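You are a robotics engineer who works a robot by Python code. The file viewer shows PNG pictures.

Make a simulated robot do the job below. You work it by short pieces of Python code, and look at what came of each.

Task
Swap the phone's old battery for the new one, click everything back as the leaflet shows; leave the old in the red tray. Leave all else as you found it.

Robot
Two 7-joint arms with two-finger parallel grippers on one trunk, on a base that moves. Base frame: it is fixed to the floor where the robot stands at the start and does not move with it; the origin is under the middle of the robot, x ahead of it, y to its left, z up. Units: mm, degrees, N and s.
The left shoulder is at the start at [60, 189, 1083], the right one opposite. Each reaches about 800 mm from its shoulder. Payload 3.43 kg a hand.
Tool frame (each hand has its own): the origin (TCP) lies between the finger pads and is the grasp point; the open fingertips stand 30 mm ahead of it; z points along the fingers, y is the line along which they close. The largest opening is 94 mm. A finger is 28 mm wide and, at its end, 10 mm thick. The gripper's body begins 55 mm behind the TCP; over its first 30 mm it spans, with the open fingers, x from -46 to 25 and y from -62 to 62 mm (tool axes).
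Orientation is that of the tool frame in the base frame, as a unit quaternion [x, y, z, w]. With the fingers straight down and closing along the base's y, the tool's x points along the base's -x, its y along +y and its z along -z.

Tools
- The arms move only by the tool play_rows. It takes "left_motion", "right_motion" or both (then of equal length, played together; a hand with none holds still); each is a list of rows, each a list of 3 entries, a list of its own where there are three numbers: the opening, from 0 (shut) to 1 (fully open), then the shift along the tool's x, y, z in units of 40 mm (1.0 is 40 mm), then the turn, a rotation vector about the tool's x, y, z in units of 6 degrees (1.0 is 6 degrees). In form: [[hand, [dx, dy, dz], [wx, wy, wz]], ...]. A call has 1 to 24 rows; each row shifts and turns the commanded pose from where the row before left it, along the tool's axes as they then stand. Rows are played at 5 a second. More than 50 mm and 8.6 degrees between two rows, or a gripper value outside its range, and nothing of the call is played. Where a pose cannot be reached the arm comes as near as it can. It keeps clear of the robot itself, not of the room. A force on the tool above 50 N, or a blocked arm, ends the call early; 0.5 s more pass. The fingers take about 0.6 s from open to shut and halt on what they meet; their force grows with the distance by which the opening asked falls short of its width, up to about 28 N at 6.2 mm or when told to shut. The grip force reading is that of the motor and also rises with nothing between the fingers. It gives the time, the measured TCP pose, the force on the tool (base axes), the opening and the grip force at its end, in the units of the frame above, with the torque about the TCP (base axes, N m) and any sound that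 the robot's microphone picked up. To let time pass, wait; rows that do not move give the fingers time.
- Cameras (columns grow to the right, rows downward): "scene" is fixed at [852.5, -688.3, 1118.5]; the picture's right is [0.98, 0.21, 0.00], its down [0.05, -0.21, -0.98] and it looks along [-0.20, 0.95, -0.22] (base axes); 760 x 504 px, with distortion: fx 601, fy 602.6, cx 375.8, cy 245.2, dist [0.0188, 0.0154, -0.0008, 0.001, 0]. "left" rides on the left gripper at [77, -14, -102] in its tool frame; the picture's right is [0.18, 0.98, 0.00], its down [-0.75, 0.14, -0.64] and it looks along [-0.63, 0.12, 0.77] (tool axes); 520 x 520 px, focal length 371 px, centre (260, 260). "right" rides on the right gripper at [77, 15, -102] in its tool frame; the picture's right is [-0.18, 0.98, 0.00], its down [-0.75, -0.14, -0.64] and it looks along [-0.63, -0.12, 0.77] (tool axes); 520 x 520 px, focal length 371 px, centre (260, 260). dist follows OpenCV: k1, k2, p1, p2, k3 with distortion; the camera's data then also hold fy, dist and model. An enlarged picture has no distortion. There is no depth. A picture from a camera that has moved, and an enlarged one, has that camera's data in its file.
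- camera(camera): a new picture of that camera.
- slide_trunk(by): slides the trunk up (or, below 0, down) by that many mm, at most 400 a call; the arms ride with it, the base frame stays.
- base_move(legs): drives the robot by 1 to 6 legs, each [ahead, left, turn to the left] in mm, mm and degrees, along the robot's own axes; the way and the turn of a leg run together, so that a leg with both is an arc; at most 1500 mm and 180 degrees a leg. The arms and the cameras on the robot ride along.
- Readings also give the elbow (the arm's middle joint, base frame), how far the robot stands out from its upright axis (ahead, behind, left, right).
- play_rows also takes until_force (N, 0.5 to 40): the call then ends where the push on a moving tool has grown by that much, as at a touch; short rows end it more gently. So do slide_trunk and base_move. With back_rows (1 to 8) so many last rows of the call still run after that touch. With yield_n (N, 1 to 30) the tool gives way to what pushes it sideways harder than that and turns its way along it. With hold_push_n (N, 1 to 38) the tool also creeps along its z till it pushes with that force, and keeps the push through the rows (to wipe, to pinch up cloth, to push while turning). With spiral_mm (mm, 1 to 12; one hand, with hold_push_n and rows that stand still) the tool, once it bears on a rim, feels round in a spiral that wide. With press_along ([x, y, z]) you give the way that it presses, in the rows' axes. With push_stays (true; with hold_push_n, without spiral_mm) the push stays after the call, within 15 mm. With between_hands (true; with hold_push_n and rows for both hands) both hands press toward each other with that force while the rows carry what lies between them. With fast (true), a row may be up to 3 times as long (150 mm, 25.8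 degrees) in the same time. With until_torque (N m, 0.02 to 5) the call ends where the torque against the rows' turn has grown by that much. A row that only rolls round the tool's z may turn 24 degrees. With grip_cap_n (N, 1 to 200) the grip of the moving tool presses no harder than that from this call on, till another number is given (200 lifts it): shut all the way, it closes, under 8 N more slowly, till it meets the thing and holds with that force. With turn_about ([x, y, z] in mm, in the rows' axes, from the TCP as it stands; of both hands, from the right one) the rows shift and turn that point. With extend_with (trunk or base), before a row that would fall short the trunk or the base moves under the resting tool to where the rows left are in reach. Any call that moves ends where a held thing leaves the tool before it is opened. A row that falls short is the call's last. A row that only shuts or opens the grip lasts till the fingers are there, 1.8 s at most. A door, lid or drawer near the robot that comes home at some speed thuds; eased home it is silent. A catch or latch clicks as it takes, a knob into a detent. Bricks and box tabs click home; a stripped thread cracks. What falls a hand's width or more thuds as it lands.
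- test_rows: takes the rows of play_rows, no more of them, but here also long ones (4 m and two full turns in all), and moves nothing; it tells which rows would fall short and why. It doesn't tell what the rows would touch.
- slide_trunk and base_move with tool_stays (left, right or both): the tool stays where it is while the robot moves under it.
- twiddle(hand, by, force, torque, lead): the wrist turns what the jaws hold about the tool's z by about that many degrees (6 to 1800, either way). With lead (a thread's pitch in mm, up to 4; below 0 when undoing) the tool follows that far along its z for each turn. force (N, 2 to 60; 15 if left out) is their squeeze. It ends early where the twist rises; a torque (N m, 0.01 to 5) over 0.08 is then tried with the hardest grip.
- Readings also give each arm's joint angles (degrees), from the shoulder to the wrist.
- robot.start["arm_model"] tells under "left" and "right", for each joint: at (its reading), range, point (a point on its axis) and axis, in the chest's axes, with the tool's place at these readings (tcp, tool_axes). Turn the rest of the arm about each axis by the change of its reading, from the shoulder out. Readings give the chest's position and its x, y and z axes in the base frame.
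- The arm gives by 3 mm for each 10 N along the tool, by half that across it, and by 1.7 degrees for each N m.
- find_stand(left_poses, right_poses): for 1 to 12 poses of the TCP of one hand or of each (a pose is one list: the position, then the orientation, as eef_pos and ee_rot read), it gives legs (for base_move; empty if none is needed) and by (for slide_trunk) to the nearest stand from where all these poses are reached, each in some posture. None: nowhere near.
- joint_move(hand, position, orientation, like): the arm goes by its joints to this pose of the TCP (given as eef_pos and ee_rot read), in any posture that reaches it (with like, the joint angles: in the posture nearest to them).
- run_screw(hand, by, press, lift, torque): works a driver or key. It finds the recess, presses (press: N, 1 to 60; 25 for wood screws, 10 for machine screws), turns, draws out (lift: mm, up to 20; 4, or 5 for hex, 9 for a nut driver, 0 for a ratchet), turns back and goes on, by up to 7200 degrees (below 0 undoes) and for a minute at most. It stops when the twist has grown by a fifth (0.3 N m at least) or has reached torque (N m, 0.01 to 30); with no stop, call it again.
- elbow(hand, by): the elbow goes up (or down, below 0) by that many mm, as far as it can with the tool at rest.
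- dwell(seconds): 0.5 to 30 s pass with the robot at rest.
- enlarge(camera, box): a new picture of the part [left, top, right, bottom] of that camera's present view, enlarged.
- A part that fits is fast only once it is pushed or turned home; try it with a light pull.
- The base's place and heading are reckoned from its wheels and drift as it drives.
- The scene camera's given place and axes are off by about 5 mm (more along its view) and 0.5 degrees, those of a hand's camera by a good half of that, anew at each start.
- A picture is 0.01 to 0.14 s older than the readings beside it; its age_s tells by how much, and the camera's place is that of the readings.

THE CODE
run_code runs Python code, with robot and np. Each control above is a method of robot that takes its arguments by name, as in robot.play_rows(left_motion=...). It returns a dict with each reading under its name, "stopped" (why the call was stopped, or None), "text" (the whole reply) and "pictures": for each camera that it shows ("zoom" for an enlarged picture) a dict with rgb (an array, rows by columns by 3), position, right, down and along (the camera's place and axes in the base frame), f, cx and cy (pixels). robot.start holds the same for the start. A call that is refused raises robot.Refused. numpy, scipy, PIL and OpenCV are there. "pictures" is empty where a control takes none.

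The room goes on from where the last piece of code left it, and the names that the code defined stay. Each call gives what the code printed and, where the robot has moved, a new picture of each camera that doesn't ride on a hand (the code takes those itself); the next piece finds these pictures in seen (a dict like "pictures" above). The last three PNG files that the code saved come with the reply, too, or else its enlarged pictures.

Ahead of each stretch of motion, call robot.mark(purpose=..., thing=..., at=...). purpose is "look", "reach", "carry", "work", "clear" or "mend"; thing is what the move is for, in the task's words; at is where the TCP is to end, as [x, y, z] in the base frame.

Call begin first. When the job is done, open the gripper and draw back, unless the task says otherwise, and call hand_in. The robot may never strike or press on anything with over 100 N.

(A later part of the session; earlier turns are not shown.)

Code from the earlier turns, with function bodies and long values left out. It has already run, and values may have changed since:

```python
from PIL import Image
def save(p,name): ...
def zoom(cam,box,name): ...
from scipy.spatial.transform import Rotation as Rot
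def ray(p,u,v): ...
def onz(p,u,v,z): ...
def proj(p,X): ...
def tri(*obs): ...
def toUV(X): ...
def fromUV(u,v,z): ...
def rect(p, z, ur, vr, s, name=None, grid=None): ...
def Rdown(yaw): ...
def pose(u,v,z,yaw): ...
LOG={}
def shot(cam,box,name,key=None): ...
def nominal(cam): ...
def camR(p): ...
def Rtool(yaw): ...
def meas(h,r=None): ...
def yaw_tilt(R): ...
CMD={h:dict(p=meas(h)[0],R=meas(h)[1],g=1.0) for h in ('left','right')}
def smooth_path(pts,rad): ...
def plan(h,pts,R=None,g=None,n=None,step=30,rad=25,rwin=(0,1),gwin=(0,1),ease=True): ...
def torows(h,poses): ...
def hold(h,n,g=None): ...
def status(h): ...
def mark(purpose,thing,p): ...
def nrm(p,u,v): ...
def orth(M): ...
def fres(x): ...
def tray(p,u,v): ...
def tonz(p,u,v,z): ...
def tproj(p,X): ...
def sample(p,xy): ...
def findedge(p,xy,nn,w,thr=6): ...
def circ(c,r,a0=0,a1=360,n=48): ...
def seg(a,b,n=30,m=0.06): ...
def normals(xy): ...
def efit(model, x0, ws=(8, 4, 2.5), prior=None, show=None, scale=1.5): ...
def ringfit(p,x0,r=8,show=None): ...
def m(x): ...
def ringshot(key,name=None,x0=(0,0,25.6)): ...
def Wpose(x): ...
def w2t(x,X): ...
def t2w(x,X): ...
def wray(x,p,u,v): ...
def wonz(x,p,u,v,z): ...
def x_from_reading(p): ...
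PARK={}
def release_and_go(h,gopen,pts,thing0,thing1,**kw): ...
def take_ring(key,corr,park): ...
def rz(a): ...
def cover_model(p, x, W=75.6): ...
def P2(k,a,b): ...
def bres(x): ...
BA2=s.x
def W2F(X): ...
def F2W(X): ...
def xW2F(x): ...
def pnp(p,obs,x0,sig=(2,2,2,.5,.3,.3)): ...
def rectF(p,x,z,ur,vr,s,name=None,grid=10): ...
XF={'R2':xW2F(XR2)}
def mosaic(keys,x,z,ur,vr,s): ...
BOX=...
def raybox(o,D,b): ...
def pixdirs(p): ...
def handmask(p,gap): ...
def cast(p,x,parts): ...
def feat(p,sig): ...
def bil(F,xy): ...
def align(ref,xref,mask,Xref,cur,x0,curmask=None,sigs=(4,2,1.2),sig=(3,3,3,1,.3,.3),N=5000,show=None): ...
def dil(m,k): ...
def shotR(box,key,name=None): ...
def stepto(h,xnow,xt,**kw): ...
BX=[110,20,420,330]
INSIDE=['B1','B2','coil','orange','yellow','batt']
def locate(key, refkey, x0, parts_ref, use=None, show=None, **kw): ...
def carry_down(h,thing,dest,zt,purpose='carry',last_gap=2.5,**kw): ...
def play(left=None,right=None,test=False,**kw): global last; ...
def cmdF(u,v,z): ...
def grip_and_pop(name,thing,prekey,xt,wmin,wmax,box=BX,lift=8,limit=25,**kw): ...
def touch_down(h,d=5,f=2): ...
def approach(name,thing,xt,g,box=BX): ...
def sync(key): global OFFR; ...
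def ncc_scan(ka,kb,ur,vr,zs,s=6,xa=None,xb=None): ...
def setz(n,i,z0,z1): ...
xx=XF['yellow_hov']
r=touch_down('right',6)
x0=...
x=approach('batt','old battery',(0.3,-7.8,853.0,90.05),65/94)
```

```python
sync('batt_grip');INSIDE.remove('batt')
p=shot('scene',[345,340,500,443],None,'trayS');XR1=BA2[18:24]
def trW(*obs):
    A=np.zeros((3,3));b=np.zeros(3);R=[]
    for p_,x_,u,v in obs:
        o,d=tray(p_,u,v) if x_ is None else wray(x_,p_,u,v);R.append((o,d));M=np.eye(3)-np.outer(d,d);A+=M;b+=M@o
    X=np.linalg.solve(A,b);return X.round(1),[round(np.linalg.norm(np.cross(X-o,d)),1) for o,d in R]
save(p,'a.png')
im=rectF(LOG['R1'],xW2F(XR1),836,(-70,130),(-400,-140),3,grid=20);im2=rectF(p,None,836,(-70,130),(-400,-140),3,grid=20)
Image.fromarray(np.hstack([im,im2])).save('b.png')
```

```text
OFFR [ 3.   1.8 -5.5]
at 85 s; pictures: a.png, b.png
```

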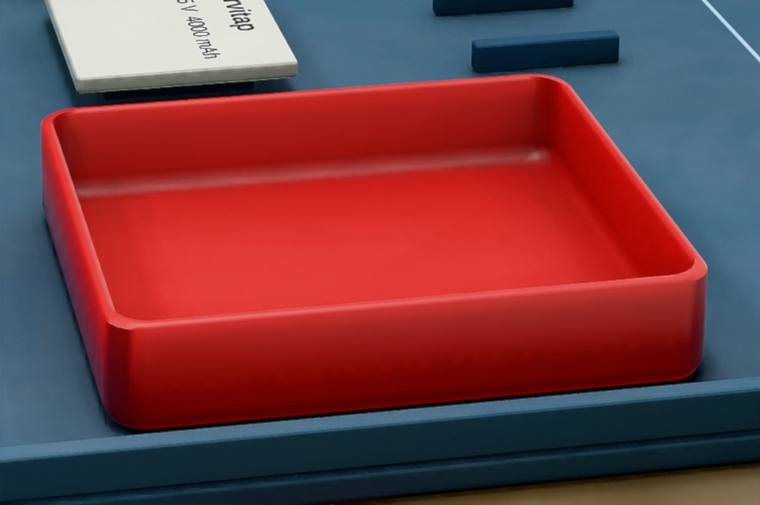

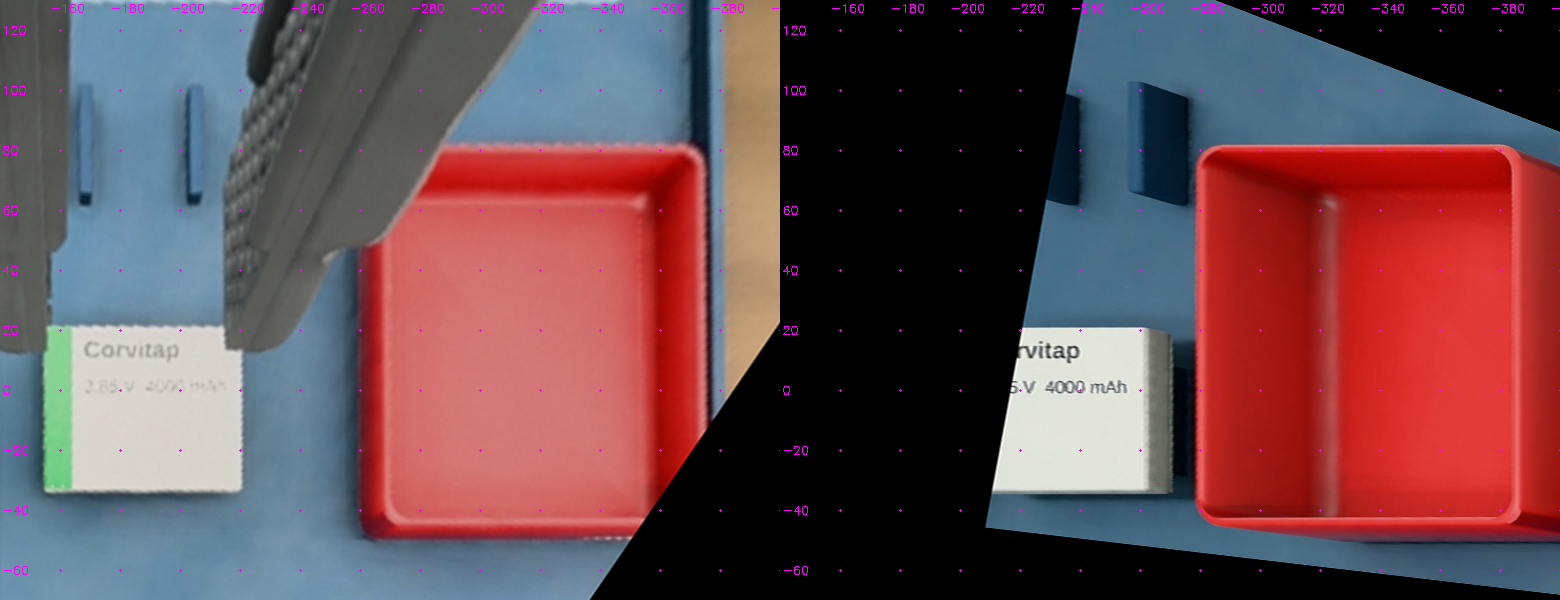

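```python
OFFR=np.array([2.0,1.3,-6.0])
carry_down('right','old battery',cmdF(19,-323,845.5),874,last_gap=0,rad=22,step=34)
shotR(None,'tray_hov','a.png')
r=touch_down('right',8)
shotR(None,'tray_dn','b.png');shot('scene',[345,320,500,443],'c.png');
```

```text
right t 88.9 meas [ 674.8 -365.3  846.8] cmd [ 676.91 -365.24  839.5 ] yaw 90.17 tilt [-0.22  0.13] F [ 0.9 -0.6 -1.3] T [0.03, 0.01, 0.0] gap 57.5 grip 16.7
right t 90.2 meas [ 674.5 -366.8  843.7] cmd [ 676.91 -365.24  836.4 ] yaw 90.17 tilt [-0.16  0.03] F [ 0.4  0.2 -0.5] T [-0.01, -0.04, -0.02] gap 57.5 grip 16.9
  > stopped in row 4 (right hand): the force on the tool changed by as much as was asked; the commanded pose now lies on the row's line, as far along as the tool got
at 90 s; pictures: scene, a.png, b.png, c.png
```

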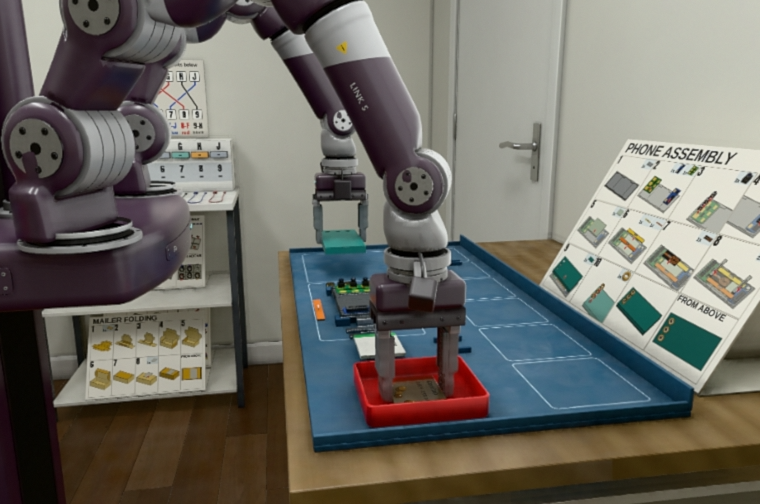

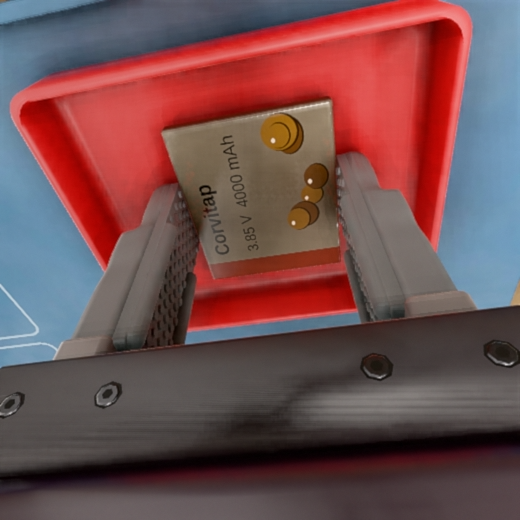

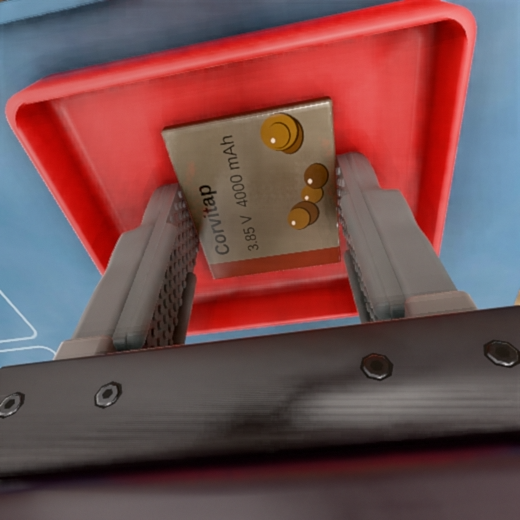

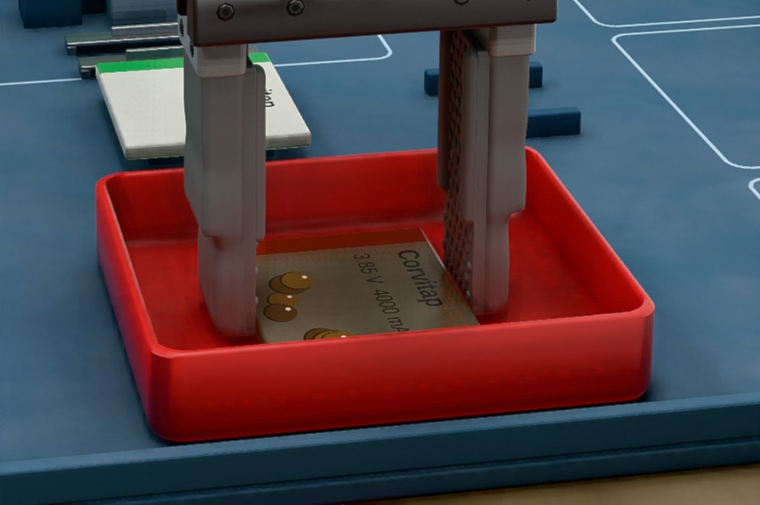

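```python
mark('clear','old battery',CMD['right']['p']);play(right=hold('right',1,69/94))
OFFR=np.array([2.0,1.2,-6.5])
carry_down('right','new battery',np.array([657.2,-234,855])+OFFR,870,purpose='reach',last_gap=0,rad=16,step=28,R=Rot.from_euler('z',-0.3,degrees=True)*CMD['right']['R'])
p=shotR(BX,'new_hov','a.png');shot('scene',[335,300,500,443],'c.png')
def rrect(p,x,L,W,m=0.08,xs=(0,1,2,3)):
    # x: centre (tool frame), yaw, pitch; top face of a plate, long along tool x
    R=rz(x[3])
    if len(x)>4: R=R@Rot.from_euler('y',x[4],degrees=True).as_matrix()
    c=np.array([(L/2,-W/2,0),(L/2,W/2,0),(-L/2,W/2,0),(-L/2,-W/2,0)])
    return [(p,seg(c[i],c[(i+1)%4],40,m)@R.T+x[:3]) for i in xs]
q=LOG['batt_up']
print([tonz(q,*uv,27).round(1) for uv in ((91,185),(372,135),(386,403),(174,434))])
```

```text
right t 90.8 meas [ 674.4 -366.8  843.7] cmd [ 676.91 -365.24  836.4 ] yaw 90.17 tilt [-0.16  0.03] F [-0.8  0.2  0. ] T [0.01, -0.02, 0.02] gap 69.5 grip 0.0
  > left_mean force: [-0.01, 0.09, -0.08]
  > right_mean force: [0.19, 0.68, -0.01]
right t 93.1 meas [ 658.2 -234.1  855.7] cmd [ 659.2 -232.8  848.5] yaw 90.02 tilt [-0.19 -0.13] F [ 0.2 -0.1  0.7] T [0.02, -0.02, 0.01] gap 69.5 grip 0.0
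[array([ 35. , -27.3,  27. ]), array([34.3, 28.9, 27. ]), array([-33.2,  28.3,  27. ]), array([-33.8, -28.6,  27. ])]
at 93 s; pictures: scene, a.png, c.png
```

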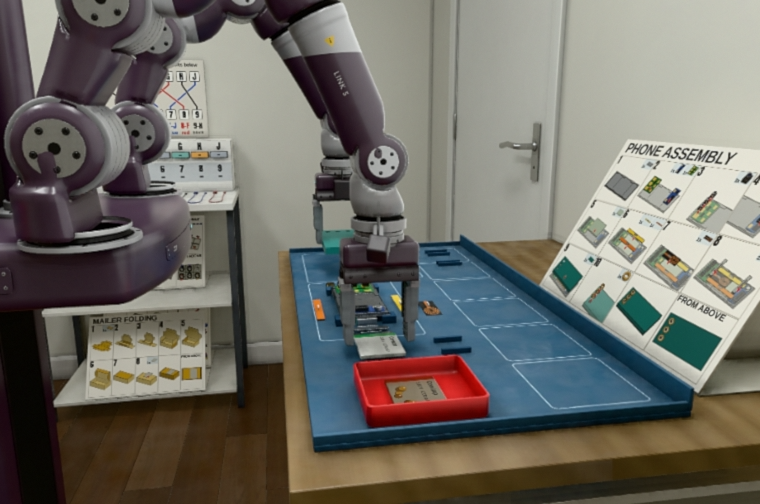

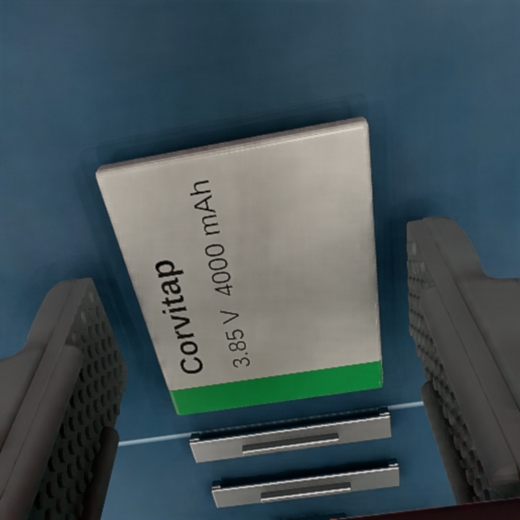

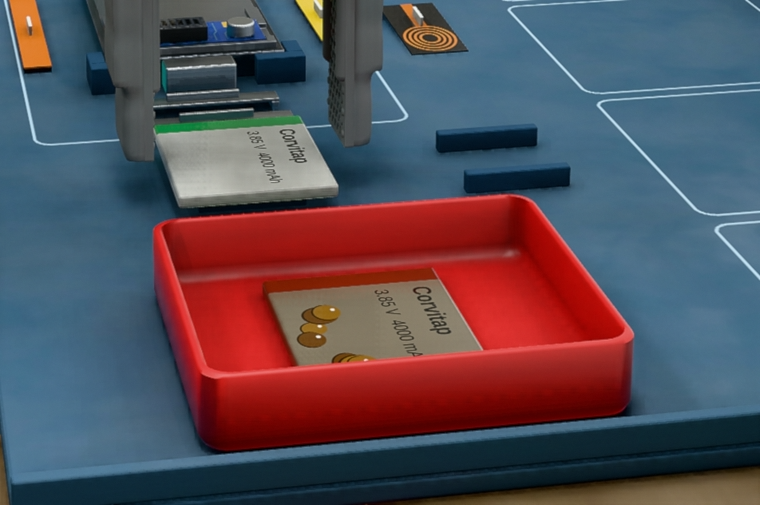

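```python
def batt_model(p,x,L=69.2,W=57.4,T=4.0,st=25.0):
    R=rz(x[3]);f=lambda C:(p,C@R.T+x[:3])
    return [f(seg((L/2,-W/2,T),(L/2,W/2,T),40)),f(seg((-L/2,-W/2,0),(-L/2,W/2,0),40)),f(seg((L/2,-W/2,0),(-L/2,-W/2,0),40)),f(seg((L/2,W/2,0),(-L/2,W/2,0),40)),f(seg((-st,-W/2,0),(-st,W/2,0),40))]
print([tonz(p,*uv,36).round(1) for uv in ((96,174),(368,126),(383,387),(177,416),(381,362))])
def m(x): return batt_model(p,x[:4],x[8],x[9],4.0,x[10])+batt_model(q,x[4:8],x[8],x[9],4.0,x[10])
xb=efit(m,[0,0,36,0,0.5,0.3,27,0.4,69.2,57.4,25],ws=(6,3,2),prior=lambda x:np.array([(x[6]-27.04)*30]),show='a.png');print(xb.round(2))
```

```text
[array([ 34.2, -28.3,  36. ]), array([33.3, 29.3, 36. ]), array([-35.1,  28.8,  36. ]), array([-35., -29.,  36.]), array([-26.6,  28.7,  36. ])]
fit n 271 med 0.09 inl 0.95
[-0.11  0.17 35.64  0.21  0.24  0.15 27.04  0.29 69.28 57.55 25.68]
at 93 s; pictures: a.png
```

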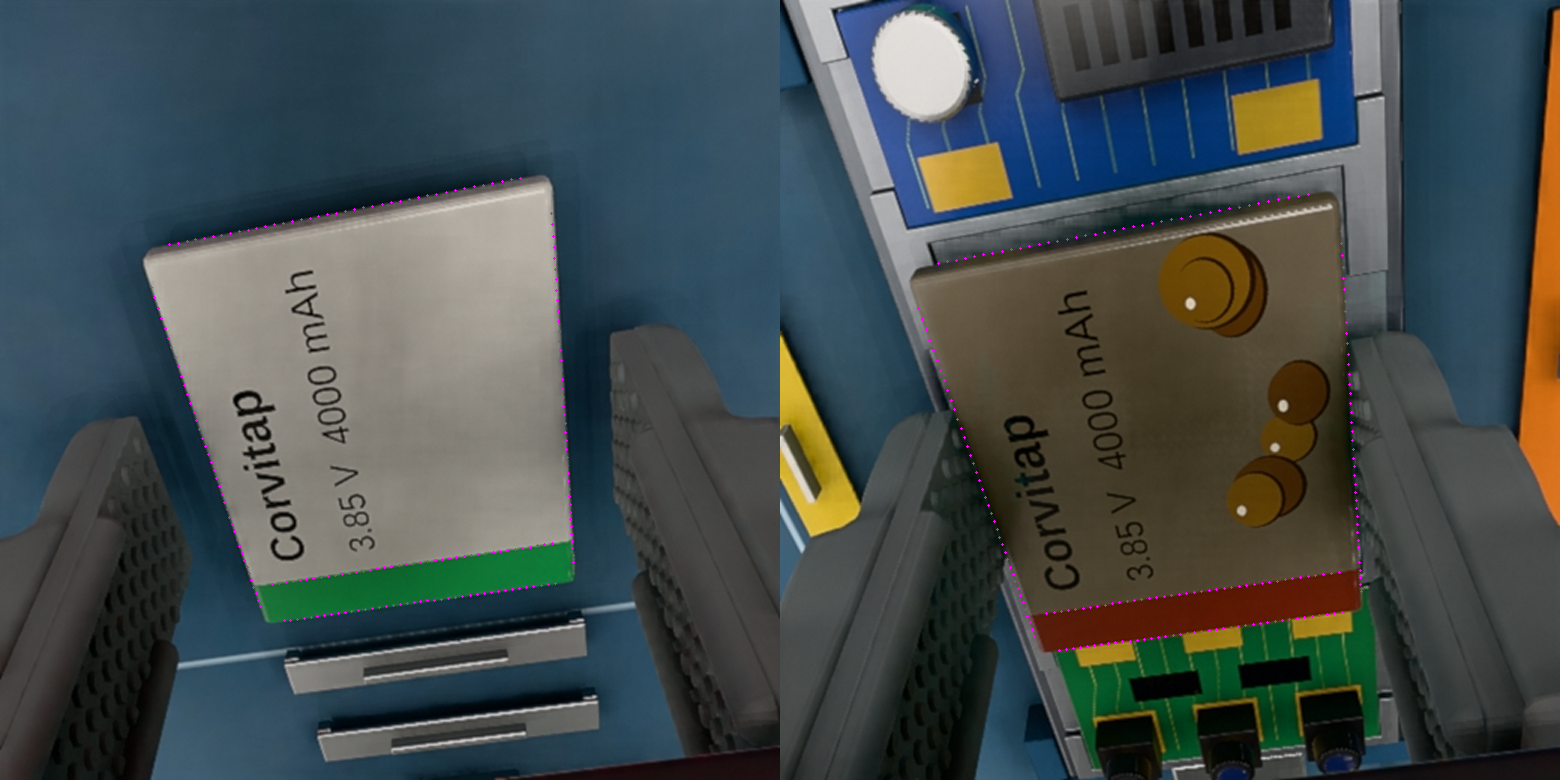

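```python
BDIM=(xb[8],xb[9],4.0,xb[10]);XOLD=xb[4:8].copy()
c=CMD['right']['p'];mark('reach','new battery',c+[0,0,-8.6])
play(right=plan('right',[c+[0,0.2,-8.6]],g=64/94,n=2))
p=shotR(BX,'new_pre','a.png');xn=efit(lambda x:batt_model(p,x,*BDIM),[0,0,27,0.2],ws=(8,4,2));print(xn.round(2))
c=CMD['right']['p'];d=CMD['right']['R'].apply([0,xn[1]-XOLD[1],xn[2]-27.0])
play(right=([(c+d,CMD['right']['R'],64/94)] if np.linalg.norm(d)>0.5 else [])+[(c+d,CMD['right']['R'],0.0)])
p=shotR(BX,'new_grip','b.png');xn=efit(lambda x:batt_model(p,x,*BDIM),[0,0,27,0.2],ws=(8,4,2));print(xn.round(2),XOLD.round(2))
```

```text
right t 94.4 meas [ 656.8 -233.7  846.5] cmd [ 659.2 -232.6  839.9] yaw 90.02 tilt [-0.1  -0.06] F [0.  0.1 1. ] T [0.06, -0.01, -0.03] gap 64.3 grip 0.1
fit n 199 med 0.15 inl 1.00
[ 0.85 -0.78 26.13  0.35]
right t 95.2 meas [ 658.2 -233.4  847.1] cmd [ 660.13 -232.6   840.77] yaw 89.92 tilt [-0.13 -0.22] F [-0.3  0.2  0.8] T [-0.02, -0.01, -0.03] gap 57.4 grip 16.5
fit n 188 med 0.17 inl 0.98
[ 1.14  0.12 26.27 -0.14] [ 0.24  0.15 27.04  0.29]
at 95 s; pictures: scene, a.png, b.png
```

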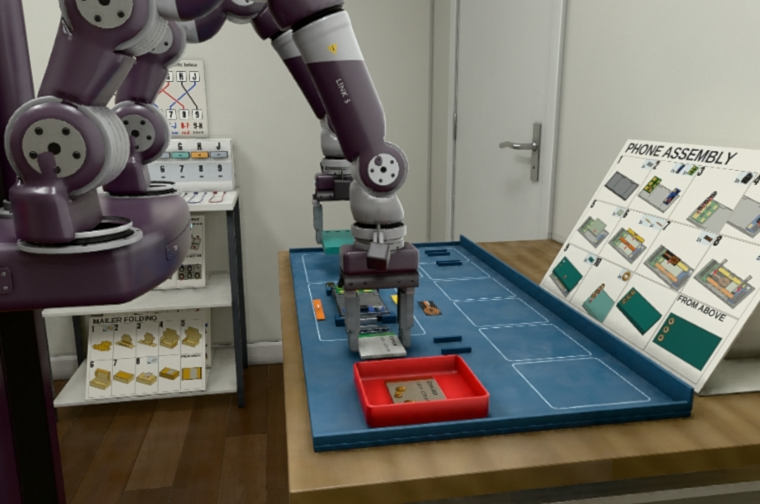

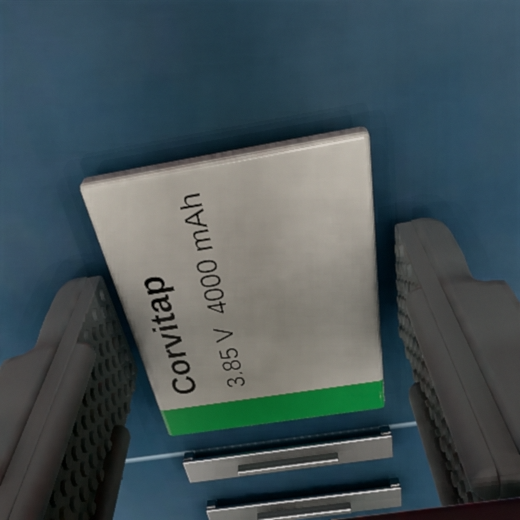

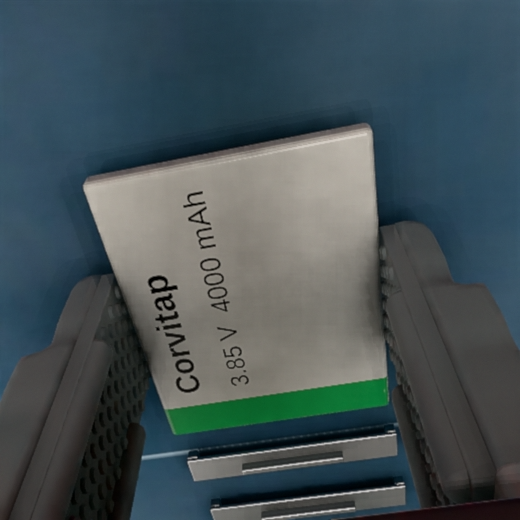

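```python
def seat_pose(xgrip,inhand_old,inhand_new):
    # tool pose at which the part, as held now, lies where it lay
    Rw=Wpose(xgrip);Pc=Rw@inhand_old[:3]+xgrip[:3];x=xgrip.copy();x[3]+=inhand_new[3]-inhand_old[3]
    x[:3]=Pc-Wpose(x)@inhand_new[:3];return x
XT=seat_pose(XF['batt_grip'],XOLD,xn);print(XT.round(2))
OFFR=np.array([2.0,1.2,-6.2])
carry_down('right','new battery',cmdF(XT[0],XT[1],XT[2]+6),865,last_gap=0,rad=14,step=28)
p=shotR(BX,'new_hov2','a.png');xn=efit(lambda x:batt_model(p,x,*BDIM),xn,ws=(4,2));print(xn.round(2))
XT=seat_pose(XF['batt_grip'],XOLD,xn)
def heldmask(p,name,xseat,k=6):
    _,lab=cast(p,xseat,[name]);return dil(lab==1,k)
XF['batt_up']=locate('batt_up','batt_grip',XF['batt_grip']+[0,0,7,0,0,0],['batt'],use=['static'],extra=heldmask(LOG['batt_up'],'batt',XF['batt_grip']))
XF['new_hov2']=locate('new_hov2','batt_grip',XT+[0,0,6,0,0,0],['batt'],use=['static'],extra=heldmask(p,'batt',XT),show='b.png')
print('target',XT.round(2));shot('scene',[315,268,405,328],'c.png');
```

```text
[  0.07  -7.45 851.67  89.87  -0.34  -0.01]
right t 98.2 meas [657.3 -49.5 860.5] cmd [660.46 -49.65 851.47] yaw 89.86 tilt [-0.03 -0.16] F [ 0.7  0.5 -0.7] T [0.03, 0.01, -0.02] gap 57.3 grip 16.4
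fit n 183 med 0.18 inl 0.99
[ 1.03  0.11 26.51 -0.19]
align n 4304 corr 0.95 [  1.37  -8.15 859.83  90.28   0.12  -0.12]
align n 4077 corr 0.95 [ -0.78  -6.39 859.56  90.11  -0.13  -0.13]
target [  0.06  -7.56 851.91  89.82  -0.34  -0.01]
at 98 s; pictures: scene, a.png, b.png, c.png
```

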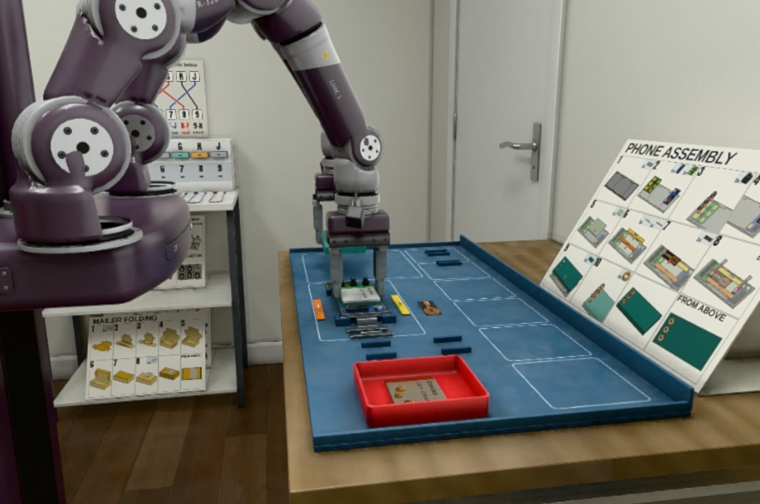

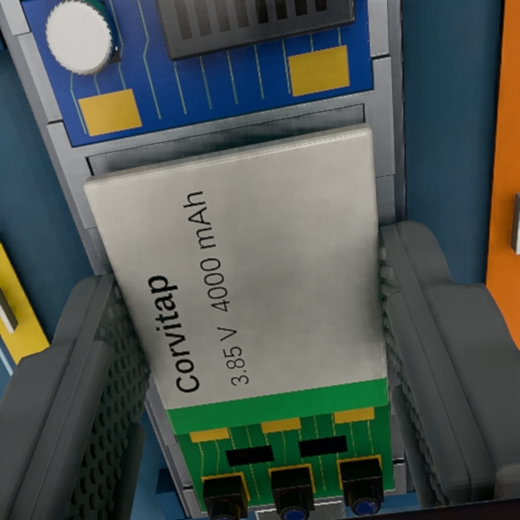

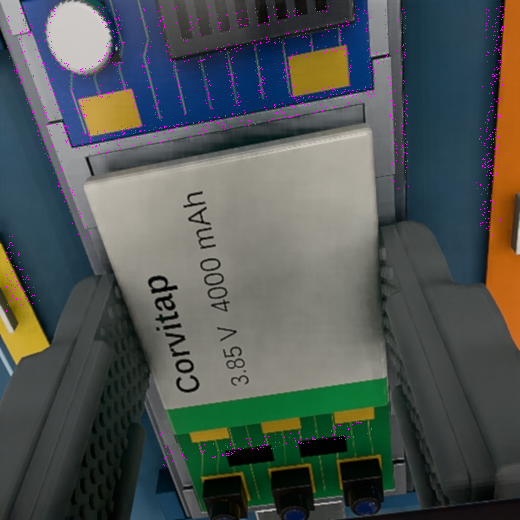

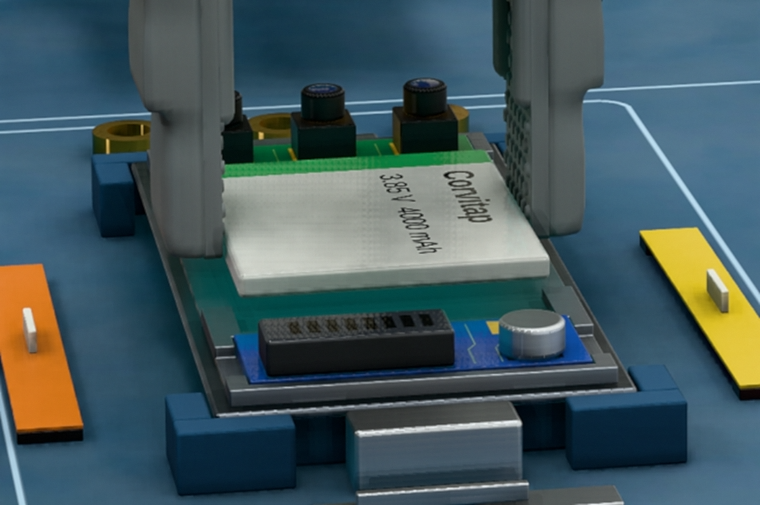

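```python
x=XF['new_hov2'];xt=XT+[0,0,3.2,0,0,0];xt[4:]=x[4:];xt[3]=89.9
tp,tR=stepto('right',x,xt)
mark('carry','new battery',tp);play(right=plan('right',[tp],R=tR,n=2))
p=shotR(BX,'new_hov3','a.png')
XF['new_hov3']=locate('new_hov3','batt_grip',xt,['batt'],use=['static'],extra=heldmask(p,'batt',XT));print('target',XT.round(2))
shot('scene',[315,268,405,328],'c.png');
```

```text
right t 98.9 meas [659.4 -50.4 854. ] cmd [661.29 -50.83 847.02] yaw 89.86 tilt [-0.03 -0.16] F [ 0.6 -0.  -0.8] T [-0.04, -0.02, -0.02] gap 57.3 grip 16.1
align n 4500 corr 0.98 [ -0.11  -7.44 854.07  90.11  -0.17  -0.05]
target [  0.06  -7.56 851.91  89.82  -0.34  -0.01]
at 99 s; pictures: scene, a.png, c.png
```

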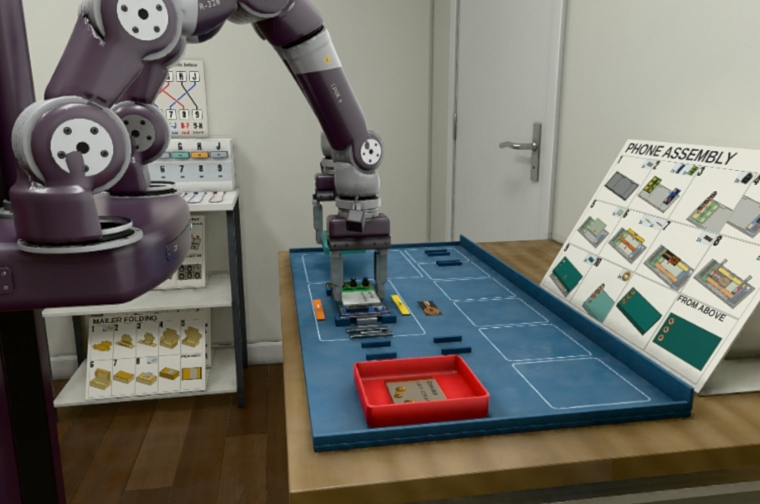

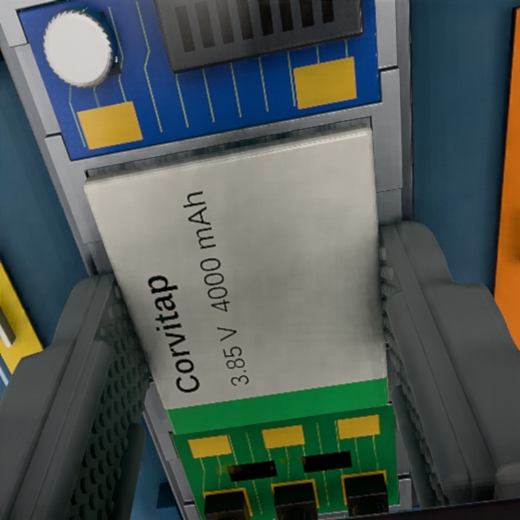

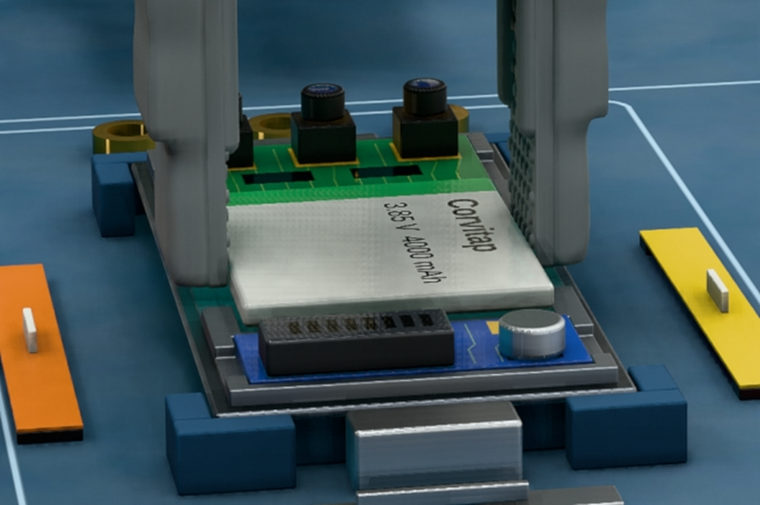

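```python
x=XF['new_hov3'];xt=XT+[0,0,-2.2,0,0,0];xt[4:]=x[4:];xt[3]=89.95
tp,tR=stepto('right',x,xt)
mark('work','new battery',tp);play(right=plan('right',[tp],R=tR,n=3,ease=False))
p=shotR(BX,'new_in','a.png');xn2=efit(lambda x:batt_model(p,x,*BDIM),xn,ws=(4,2));print(xn2.round(2))
XF['new_in']=locate('new_in','batt_grip',XT,['batt'],use=['static'],extra=heldmask(p,'batt',XT));print('target',seat_pose(XF['batt_grip'],XOLD,xn2).round(2))
shot('scene',[315,268,405,328],'c.png');save(LOG['batt_gripS'],'b.png')
```

```text
right t 99.8 meas [659.6 -51.1 851.9] cmd [661.45 -50.95 842.66] yaw 89.60 tilt [ 0. -0.] F [-1.7  2.7  5.8] T [0.0, 0.13, 0.06] gap 57.3 grip 16.2
fit n 184 med 0.14 inl 0.99
[ 0.93  0.1  26.65 -0.19]
align n 4583 corr 0.98 [  0.02  -8.1  851.67  89.7   -0.04   0.04]
target [  0.05  -7.66 852.05  89.81  -0.34  -0.01]
at 100 s; pictures: scene, a.png, c.png, b.png
```

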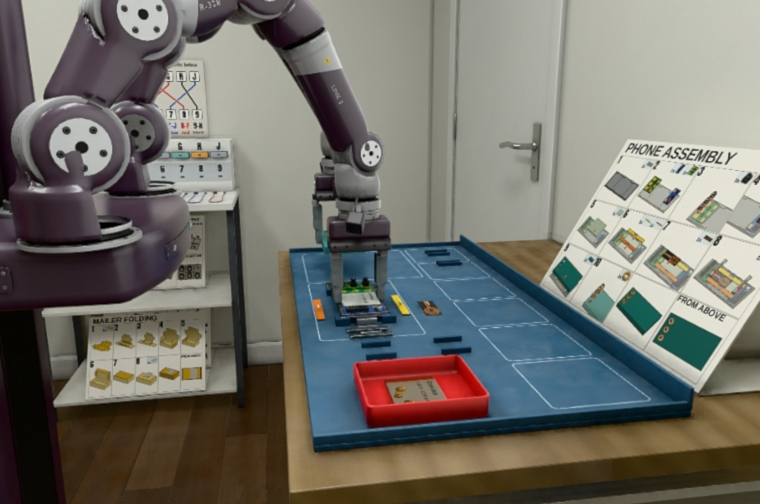

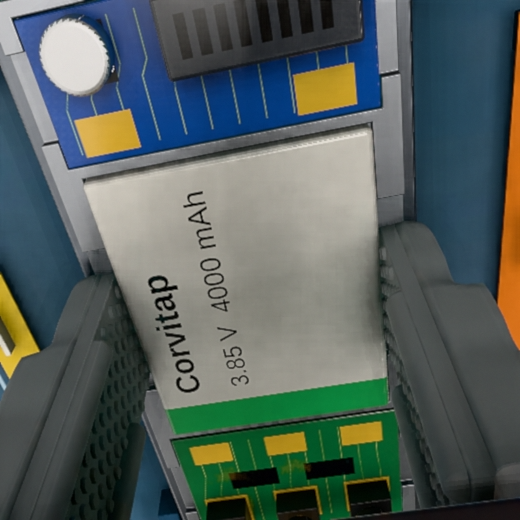

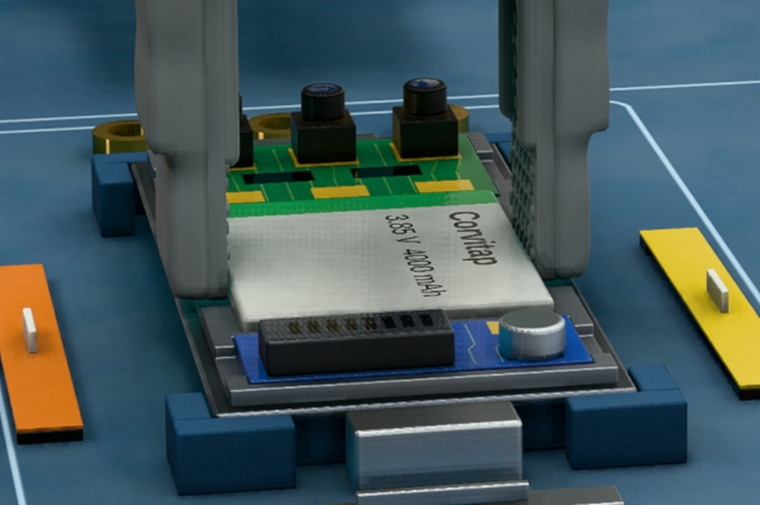

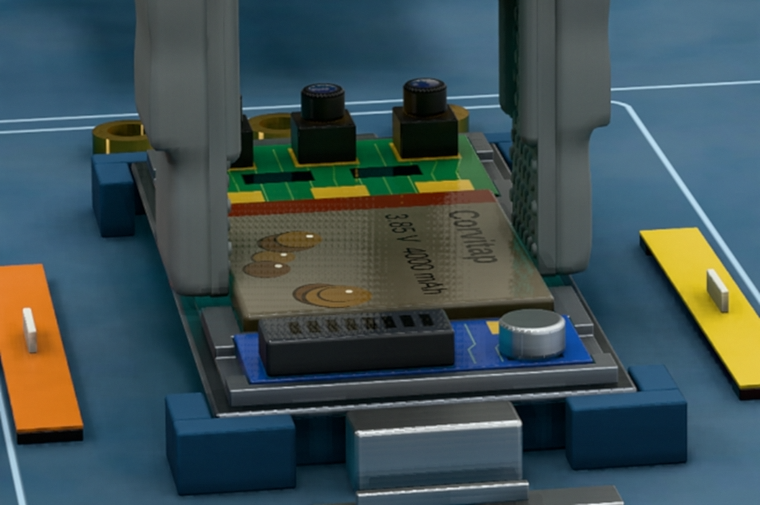

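```python
c=CMD['right']['p'];mark('work','new battery',c+[0,0,-3.6])
play(right=plan('right',[c+[-0.2,0.5,-3.6]],n=3,ease=False))
p=shotR(BX,'new_in2','a.png');xn2=efit(lambda x:batt_model(p,x,*BDIM),xn,ws=(4,2));print(xn2.round(2))
XF['new_in2']=locate('new_in2','batt_grip',XT,['batt'],use=['static'],extra=heldmask(p,'batt',XT));print('target',seat_pose(XF['batt_grip'],XOLD,xn2).round(2))
shot('scene',[315,268,405,328],'c.png');
```

```text
right t 100.6 meas [659.8 -51.1 851.8] cmd [661.25 -50.45 839.06] yaw 89.60 tilt [-0.1  -0.06] F [-3.3 -0.7 14.9] T [-0.07, 0.17, 0.05] gap 57.3 grip 16.4
fit n 186 med 0.13 inl 0.98
[ 0.93  0.14 26.66 -0.21]
align n 4566 corr 0.98 [  0.19  -8.08 851.6   89.7   -0.08   0.05]
target [  0.09  -7.66 852.06  89.79  -0.34  -0.01]
at 101 s; pictures: scene, a.png, c.png
```

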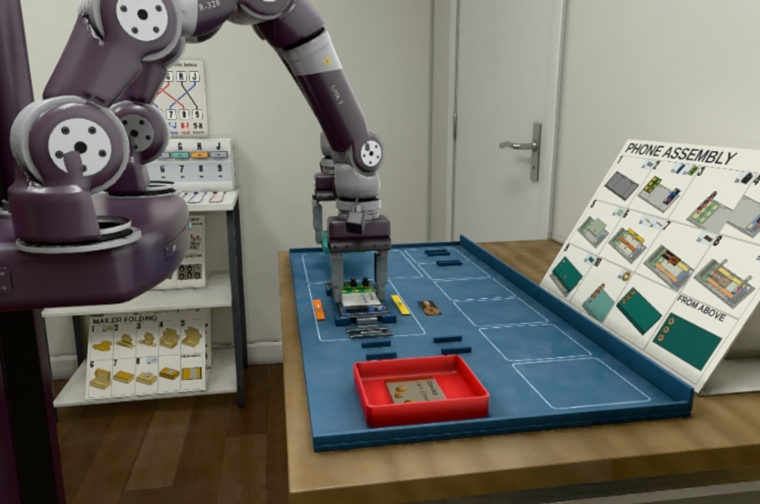

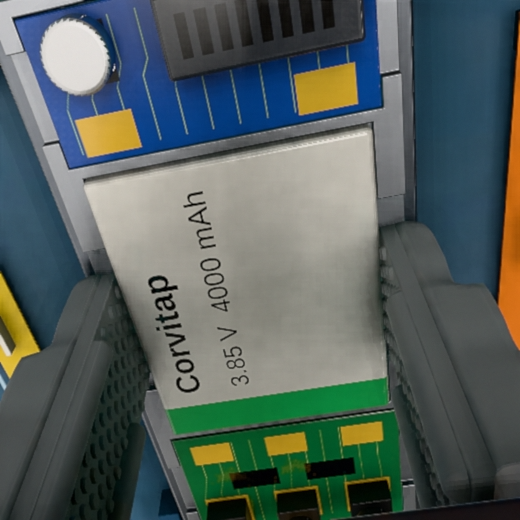

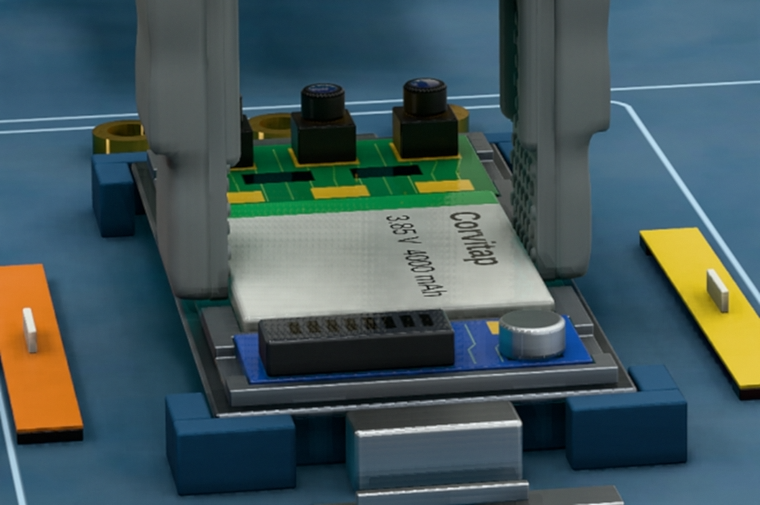

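```python
c=CMD['right']['p'];mark('clear','new battery',c+[0,0,5.2])
play(right=[(c+[0,0,5.2],CMD['right']['R'],0.0),(c+[0,0,5.2],CMD['right']['R'],67/94)],grip_cap_n=200)
INSIDE=['batt']
p=shotR(BX,'new_free','b.png');XF['new_free']=locate('new_free','batt_grip',XT,['batt'],use=['static'],extra=heldmask(p,'batt',XT))
xn3=efit(lambda x:batt_model(p,x,*BDIM),xn,ws=(6,3,2));print('battery centre in F: new',t2w(XF['new_free'],xn3[:3]).round(2),'old',t2w(XF['batt_grip'],XOLD[:3]).round(2))
# models of the parked parts
for n in ('B1','B2','coil','orange','yellow'):
    k=n+'_free';XF[k]=xW2F(x_from_reading(LOG[k]));g=XF[n+'_grip'];d=XF[k][:3]-g[:3]
    d[2]={'B1':-15.3,'B2':-15.3,'coil':-16.2,'orange':-15.3,'yellow':-15.3}[n];XF[k][2]=g[2]+d[2]
    BOX['p'+n]=[(b[0]+d[0],b[1]+d[0],b[2]+d[1],b[3]+d[1],b[4]+d[2],b[5]+d[2]) for b in BOX[n]];print(n,XF[k].round(1),PARK[n]-F2W(XF[k][:3]))
OFFR=np.array([2.0,1.2,-6.8])
carry_down('right','yellow flex strip',PARK['yellow']+[0,0,7.5],862,purpose='reach',last_gap=0,g=10/94,gwin=(0.3,0.9),n=7)
p=shotR(BX,'yellow_re','a.png')
XF['yellow_re']=locate('yellow_re','yellow_free',XF['yellow_free']+[0,0,8,0,0,0],['pyellow','pcoil','batt'],use=['static','pyellow','pcoil'],show='c.png');print(XF['yellow_free'].round(2))
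```

```text
right t 101.5 meas [660.6 -51.1 850.5] cmd [661.25 -50.45 844.26] yaw 89.51 tilt [ 0.22 -0.13] F [ 0.3 -0.2  2.3] T [0.04, 0.11, -0.02] gap 66.8 grip 0.1
align n 4355 corr 0.98 [  0.83  -8.32 850.98  89.73  -0.12  -0.25]
fit n 195 med 0.17 inl 0.99
battery centre in F: new [[  0.06  -9.09 825.13]] old [[ -0.05  -8.75 825.41]]
B1 [   1.  -132.7  838.7   89.7   -0.1    0.1] [ 0.58588658  1.09404128 -2.82805655]
B2 [  -0.  -110.5  838.9   90.2   -0.1    0.1] [ 1.45114754  0.85859603 -4.70158465]
coil [112.1 -26.7 840.8  90.7   3.8  -0.1] [-0.34779993  0.97140015 -4.43081014]
orange [-64.7  -6.7 842.   90.    0.   -0.1] [ 1.3425806   0.54670341 -6.05688292]
yellow [ 67.6  -7.5 841.9  90.1  -0.2   0.1] [ 2.03838412  2.41321239 -6.51876604]
right t 103.3 meas [725.8 -51.7 851.6] cmd [728.  -49.  842.9] yaw 89.60 tilt [-0.25 -0.03] F [-0.1  0.2  0. ] T [-0.02, -0.03, 0.01] gap 10.4 grip 0.0
align n 4697 corr 0.97 [ 67.27  -7.46 851.53  89.99  -0.04   0.3 ]
[ 67.57  -7.48 841.92  90.14  -0.18   0.13]
at 103 s; pictures: scene, b.png, a.png, c.png
```

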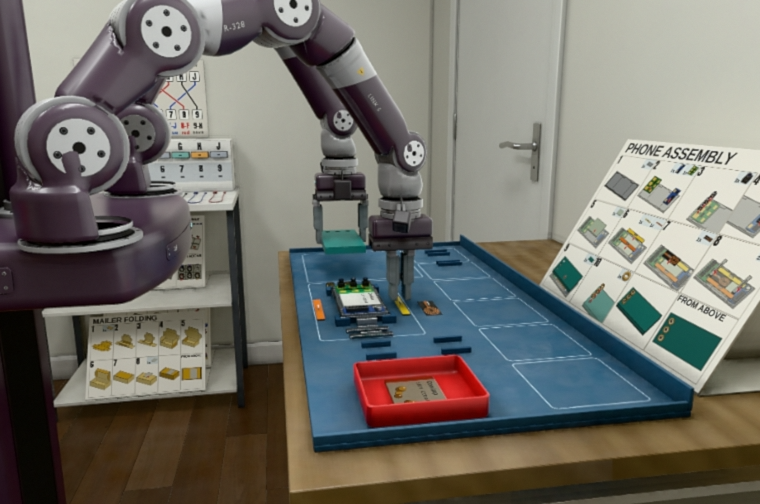

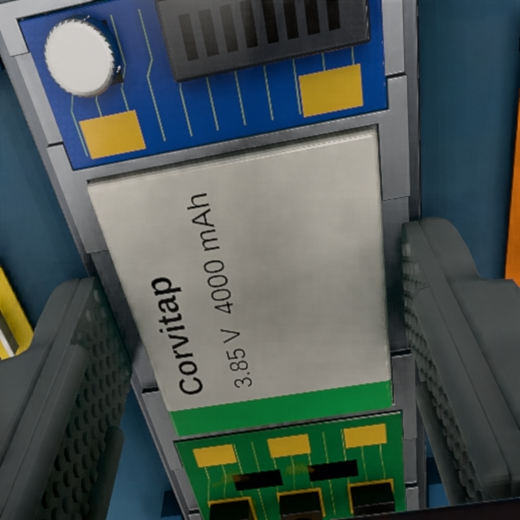

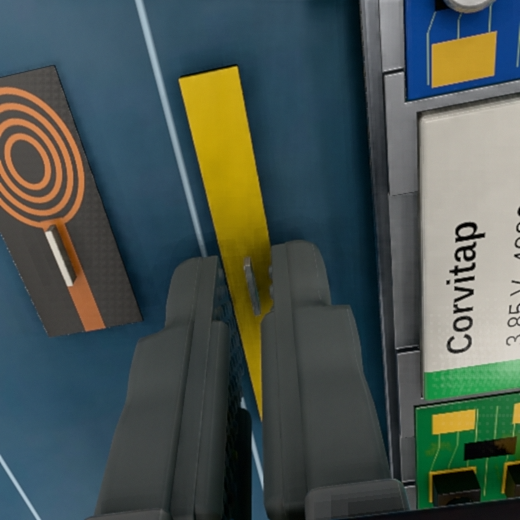

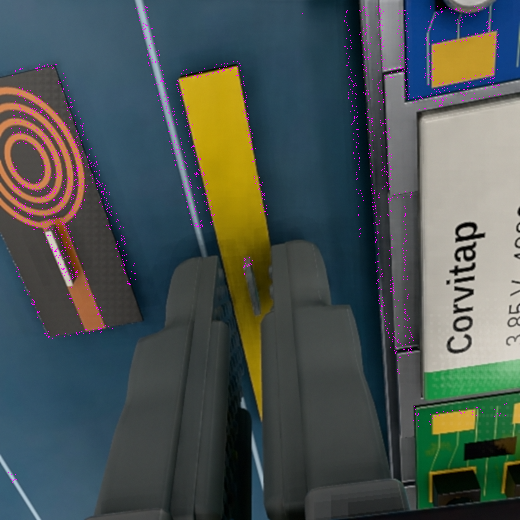

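```python
def flex_model(p,x,W=12.2,E=47.7):
    R=rz(x[3]);f=lambda C:(p,C@R.T+x[:3])
    return [f(seg((E,-W/2,0),(17,-W/2,0),40,0.03)),f(seg((E,W/2,0),(19,W/2,0),40,0.03)),f(seg((E,-W/2,0),(E,W/2,0),25,0.1))]
def flexfit(key,x0=(0,0,30.8,0),z=None,show=None):
    p=LOG[key];x=efit(lambda x:flex_model(p,x),x0,ws=(6,3,1.5),prior=(None if z is None else (lambda x:np.array([(x[2]-z)*50]))),show=show);print(key,x.round(2));return x
for k in ('yellow_grip','yellow_up','yellow_park','yellow_free','orange_grip','orange_up','orange_park','orange_free'): flexfit(k)
def regrasp(name,thing,parts,use,g,dz=0.0,du=0.0,hovkey=None,xt=None):
    hk=hovkey or name+'_re';x=XF[hk];xt=XF[name+'_free'].copy() if xt is None else xt.copy();xt[0]+=du;xt[2]+=dz;xt[4:]=x[4:]
    tp,tR=stepto('right',x,xt+[0,0,0.8,0,0,0])
    mark('reach',thing,tp);play(right=plan('right',[tp],R=tR,g=g,n=3))
    shotR(BX,name+'_re2','a.png');x=XF[name+'_re2']=locate(name+'_re2',name+'_free',xt,parts,use=use);print('want',xt.round(2))
    xt[4:]=x[4:];tp,tR=stepto('right',x,xt)
    play(right=([(tp,tR,g)] if np.linalg.norm(x[:3]-xt[:3])>0.6 else [])+[(tp,tR,0.0)])
    shotR(BX,name+'_re3','b.png');XF[name+'_re3']=locate(name+'_re3',name+'_free',xt,parts,use=[u for u in use if u!='p'+name])
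regrasp('yellow','yellow flex strip',['pyellow','pcoil','batt'],['static','pyellow','pcoil'],9/94)
flexfit('yellow_re3',show='c.png')
```

```text
fit n 105 med 0.12 inl 1.00
yellow_grip [ 0.19 -0.11 31.93 -0.07]
fit n 104 med 0.08 inl 1.00
yellow_up [ 0.26 -0.06 31.82 -0.17]
fit n 105 med 0.06 inl 1.00
yellow_park [ 0.33 -0.08 31.47 -0.12]
fit n 105 med 0.05 inl 1.00
yellow_free [ 0.09 -0.33 31.63 -0.12]
fit n 105 med 0.10 inl 1.00
orange_grip [-0.31 -0.11 32.5  -0.16]
fit n 105 med 0.07 inl 1.00
orange_up [-0.14 -0.08 31.94 -0.11]
fit n 105 med 0.05 inl 1.00
orange_park [ 2.29  1.69 20.19 -0.09]
fit n 105 med 0.05 inl 1.00
orange_free [-0.43 -0.34 31.71 -0.13]
right t 104.1 meas [727.7 -48.5 842.4] cmd [728.3  -49.03 834.09] yaw 89.51 tilt [-0.06  0.1 ] F [-1.  -0.3 -0.6] T [-0.01, -0.01, -0.03] gap 10.4 grip 0.0
align n 4505 corr 0.98 [ 68.07  -6.23 842.08  89.94   0.01   0.08]
want [ 67.57  -7.48 841.92  90.14  -0.04   0.3 ]
right t 104.8 meas [726.5 -50.4 841.9] cmd [727.79 -50.28 833.93] yaw 90.02 tilt [-0.1  -0.06] F [ 0.2 -0.6 -0.5] T [0.02, -0.01, -0.03] gap 0.6 grip 27.2
align n 4708 corr 0.98 [ 67.57  -7.61 842.13  90.47  -0.04   0.09]
fit n 105 med 0.04 inl 1.00
yellow_re3 [ 0.01 -0.04 31.9  -0.12]
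at 105 s; pictures: scene, a.png, b.png, c.png
```

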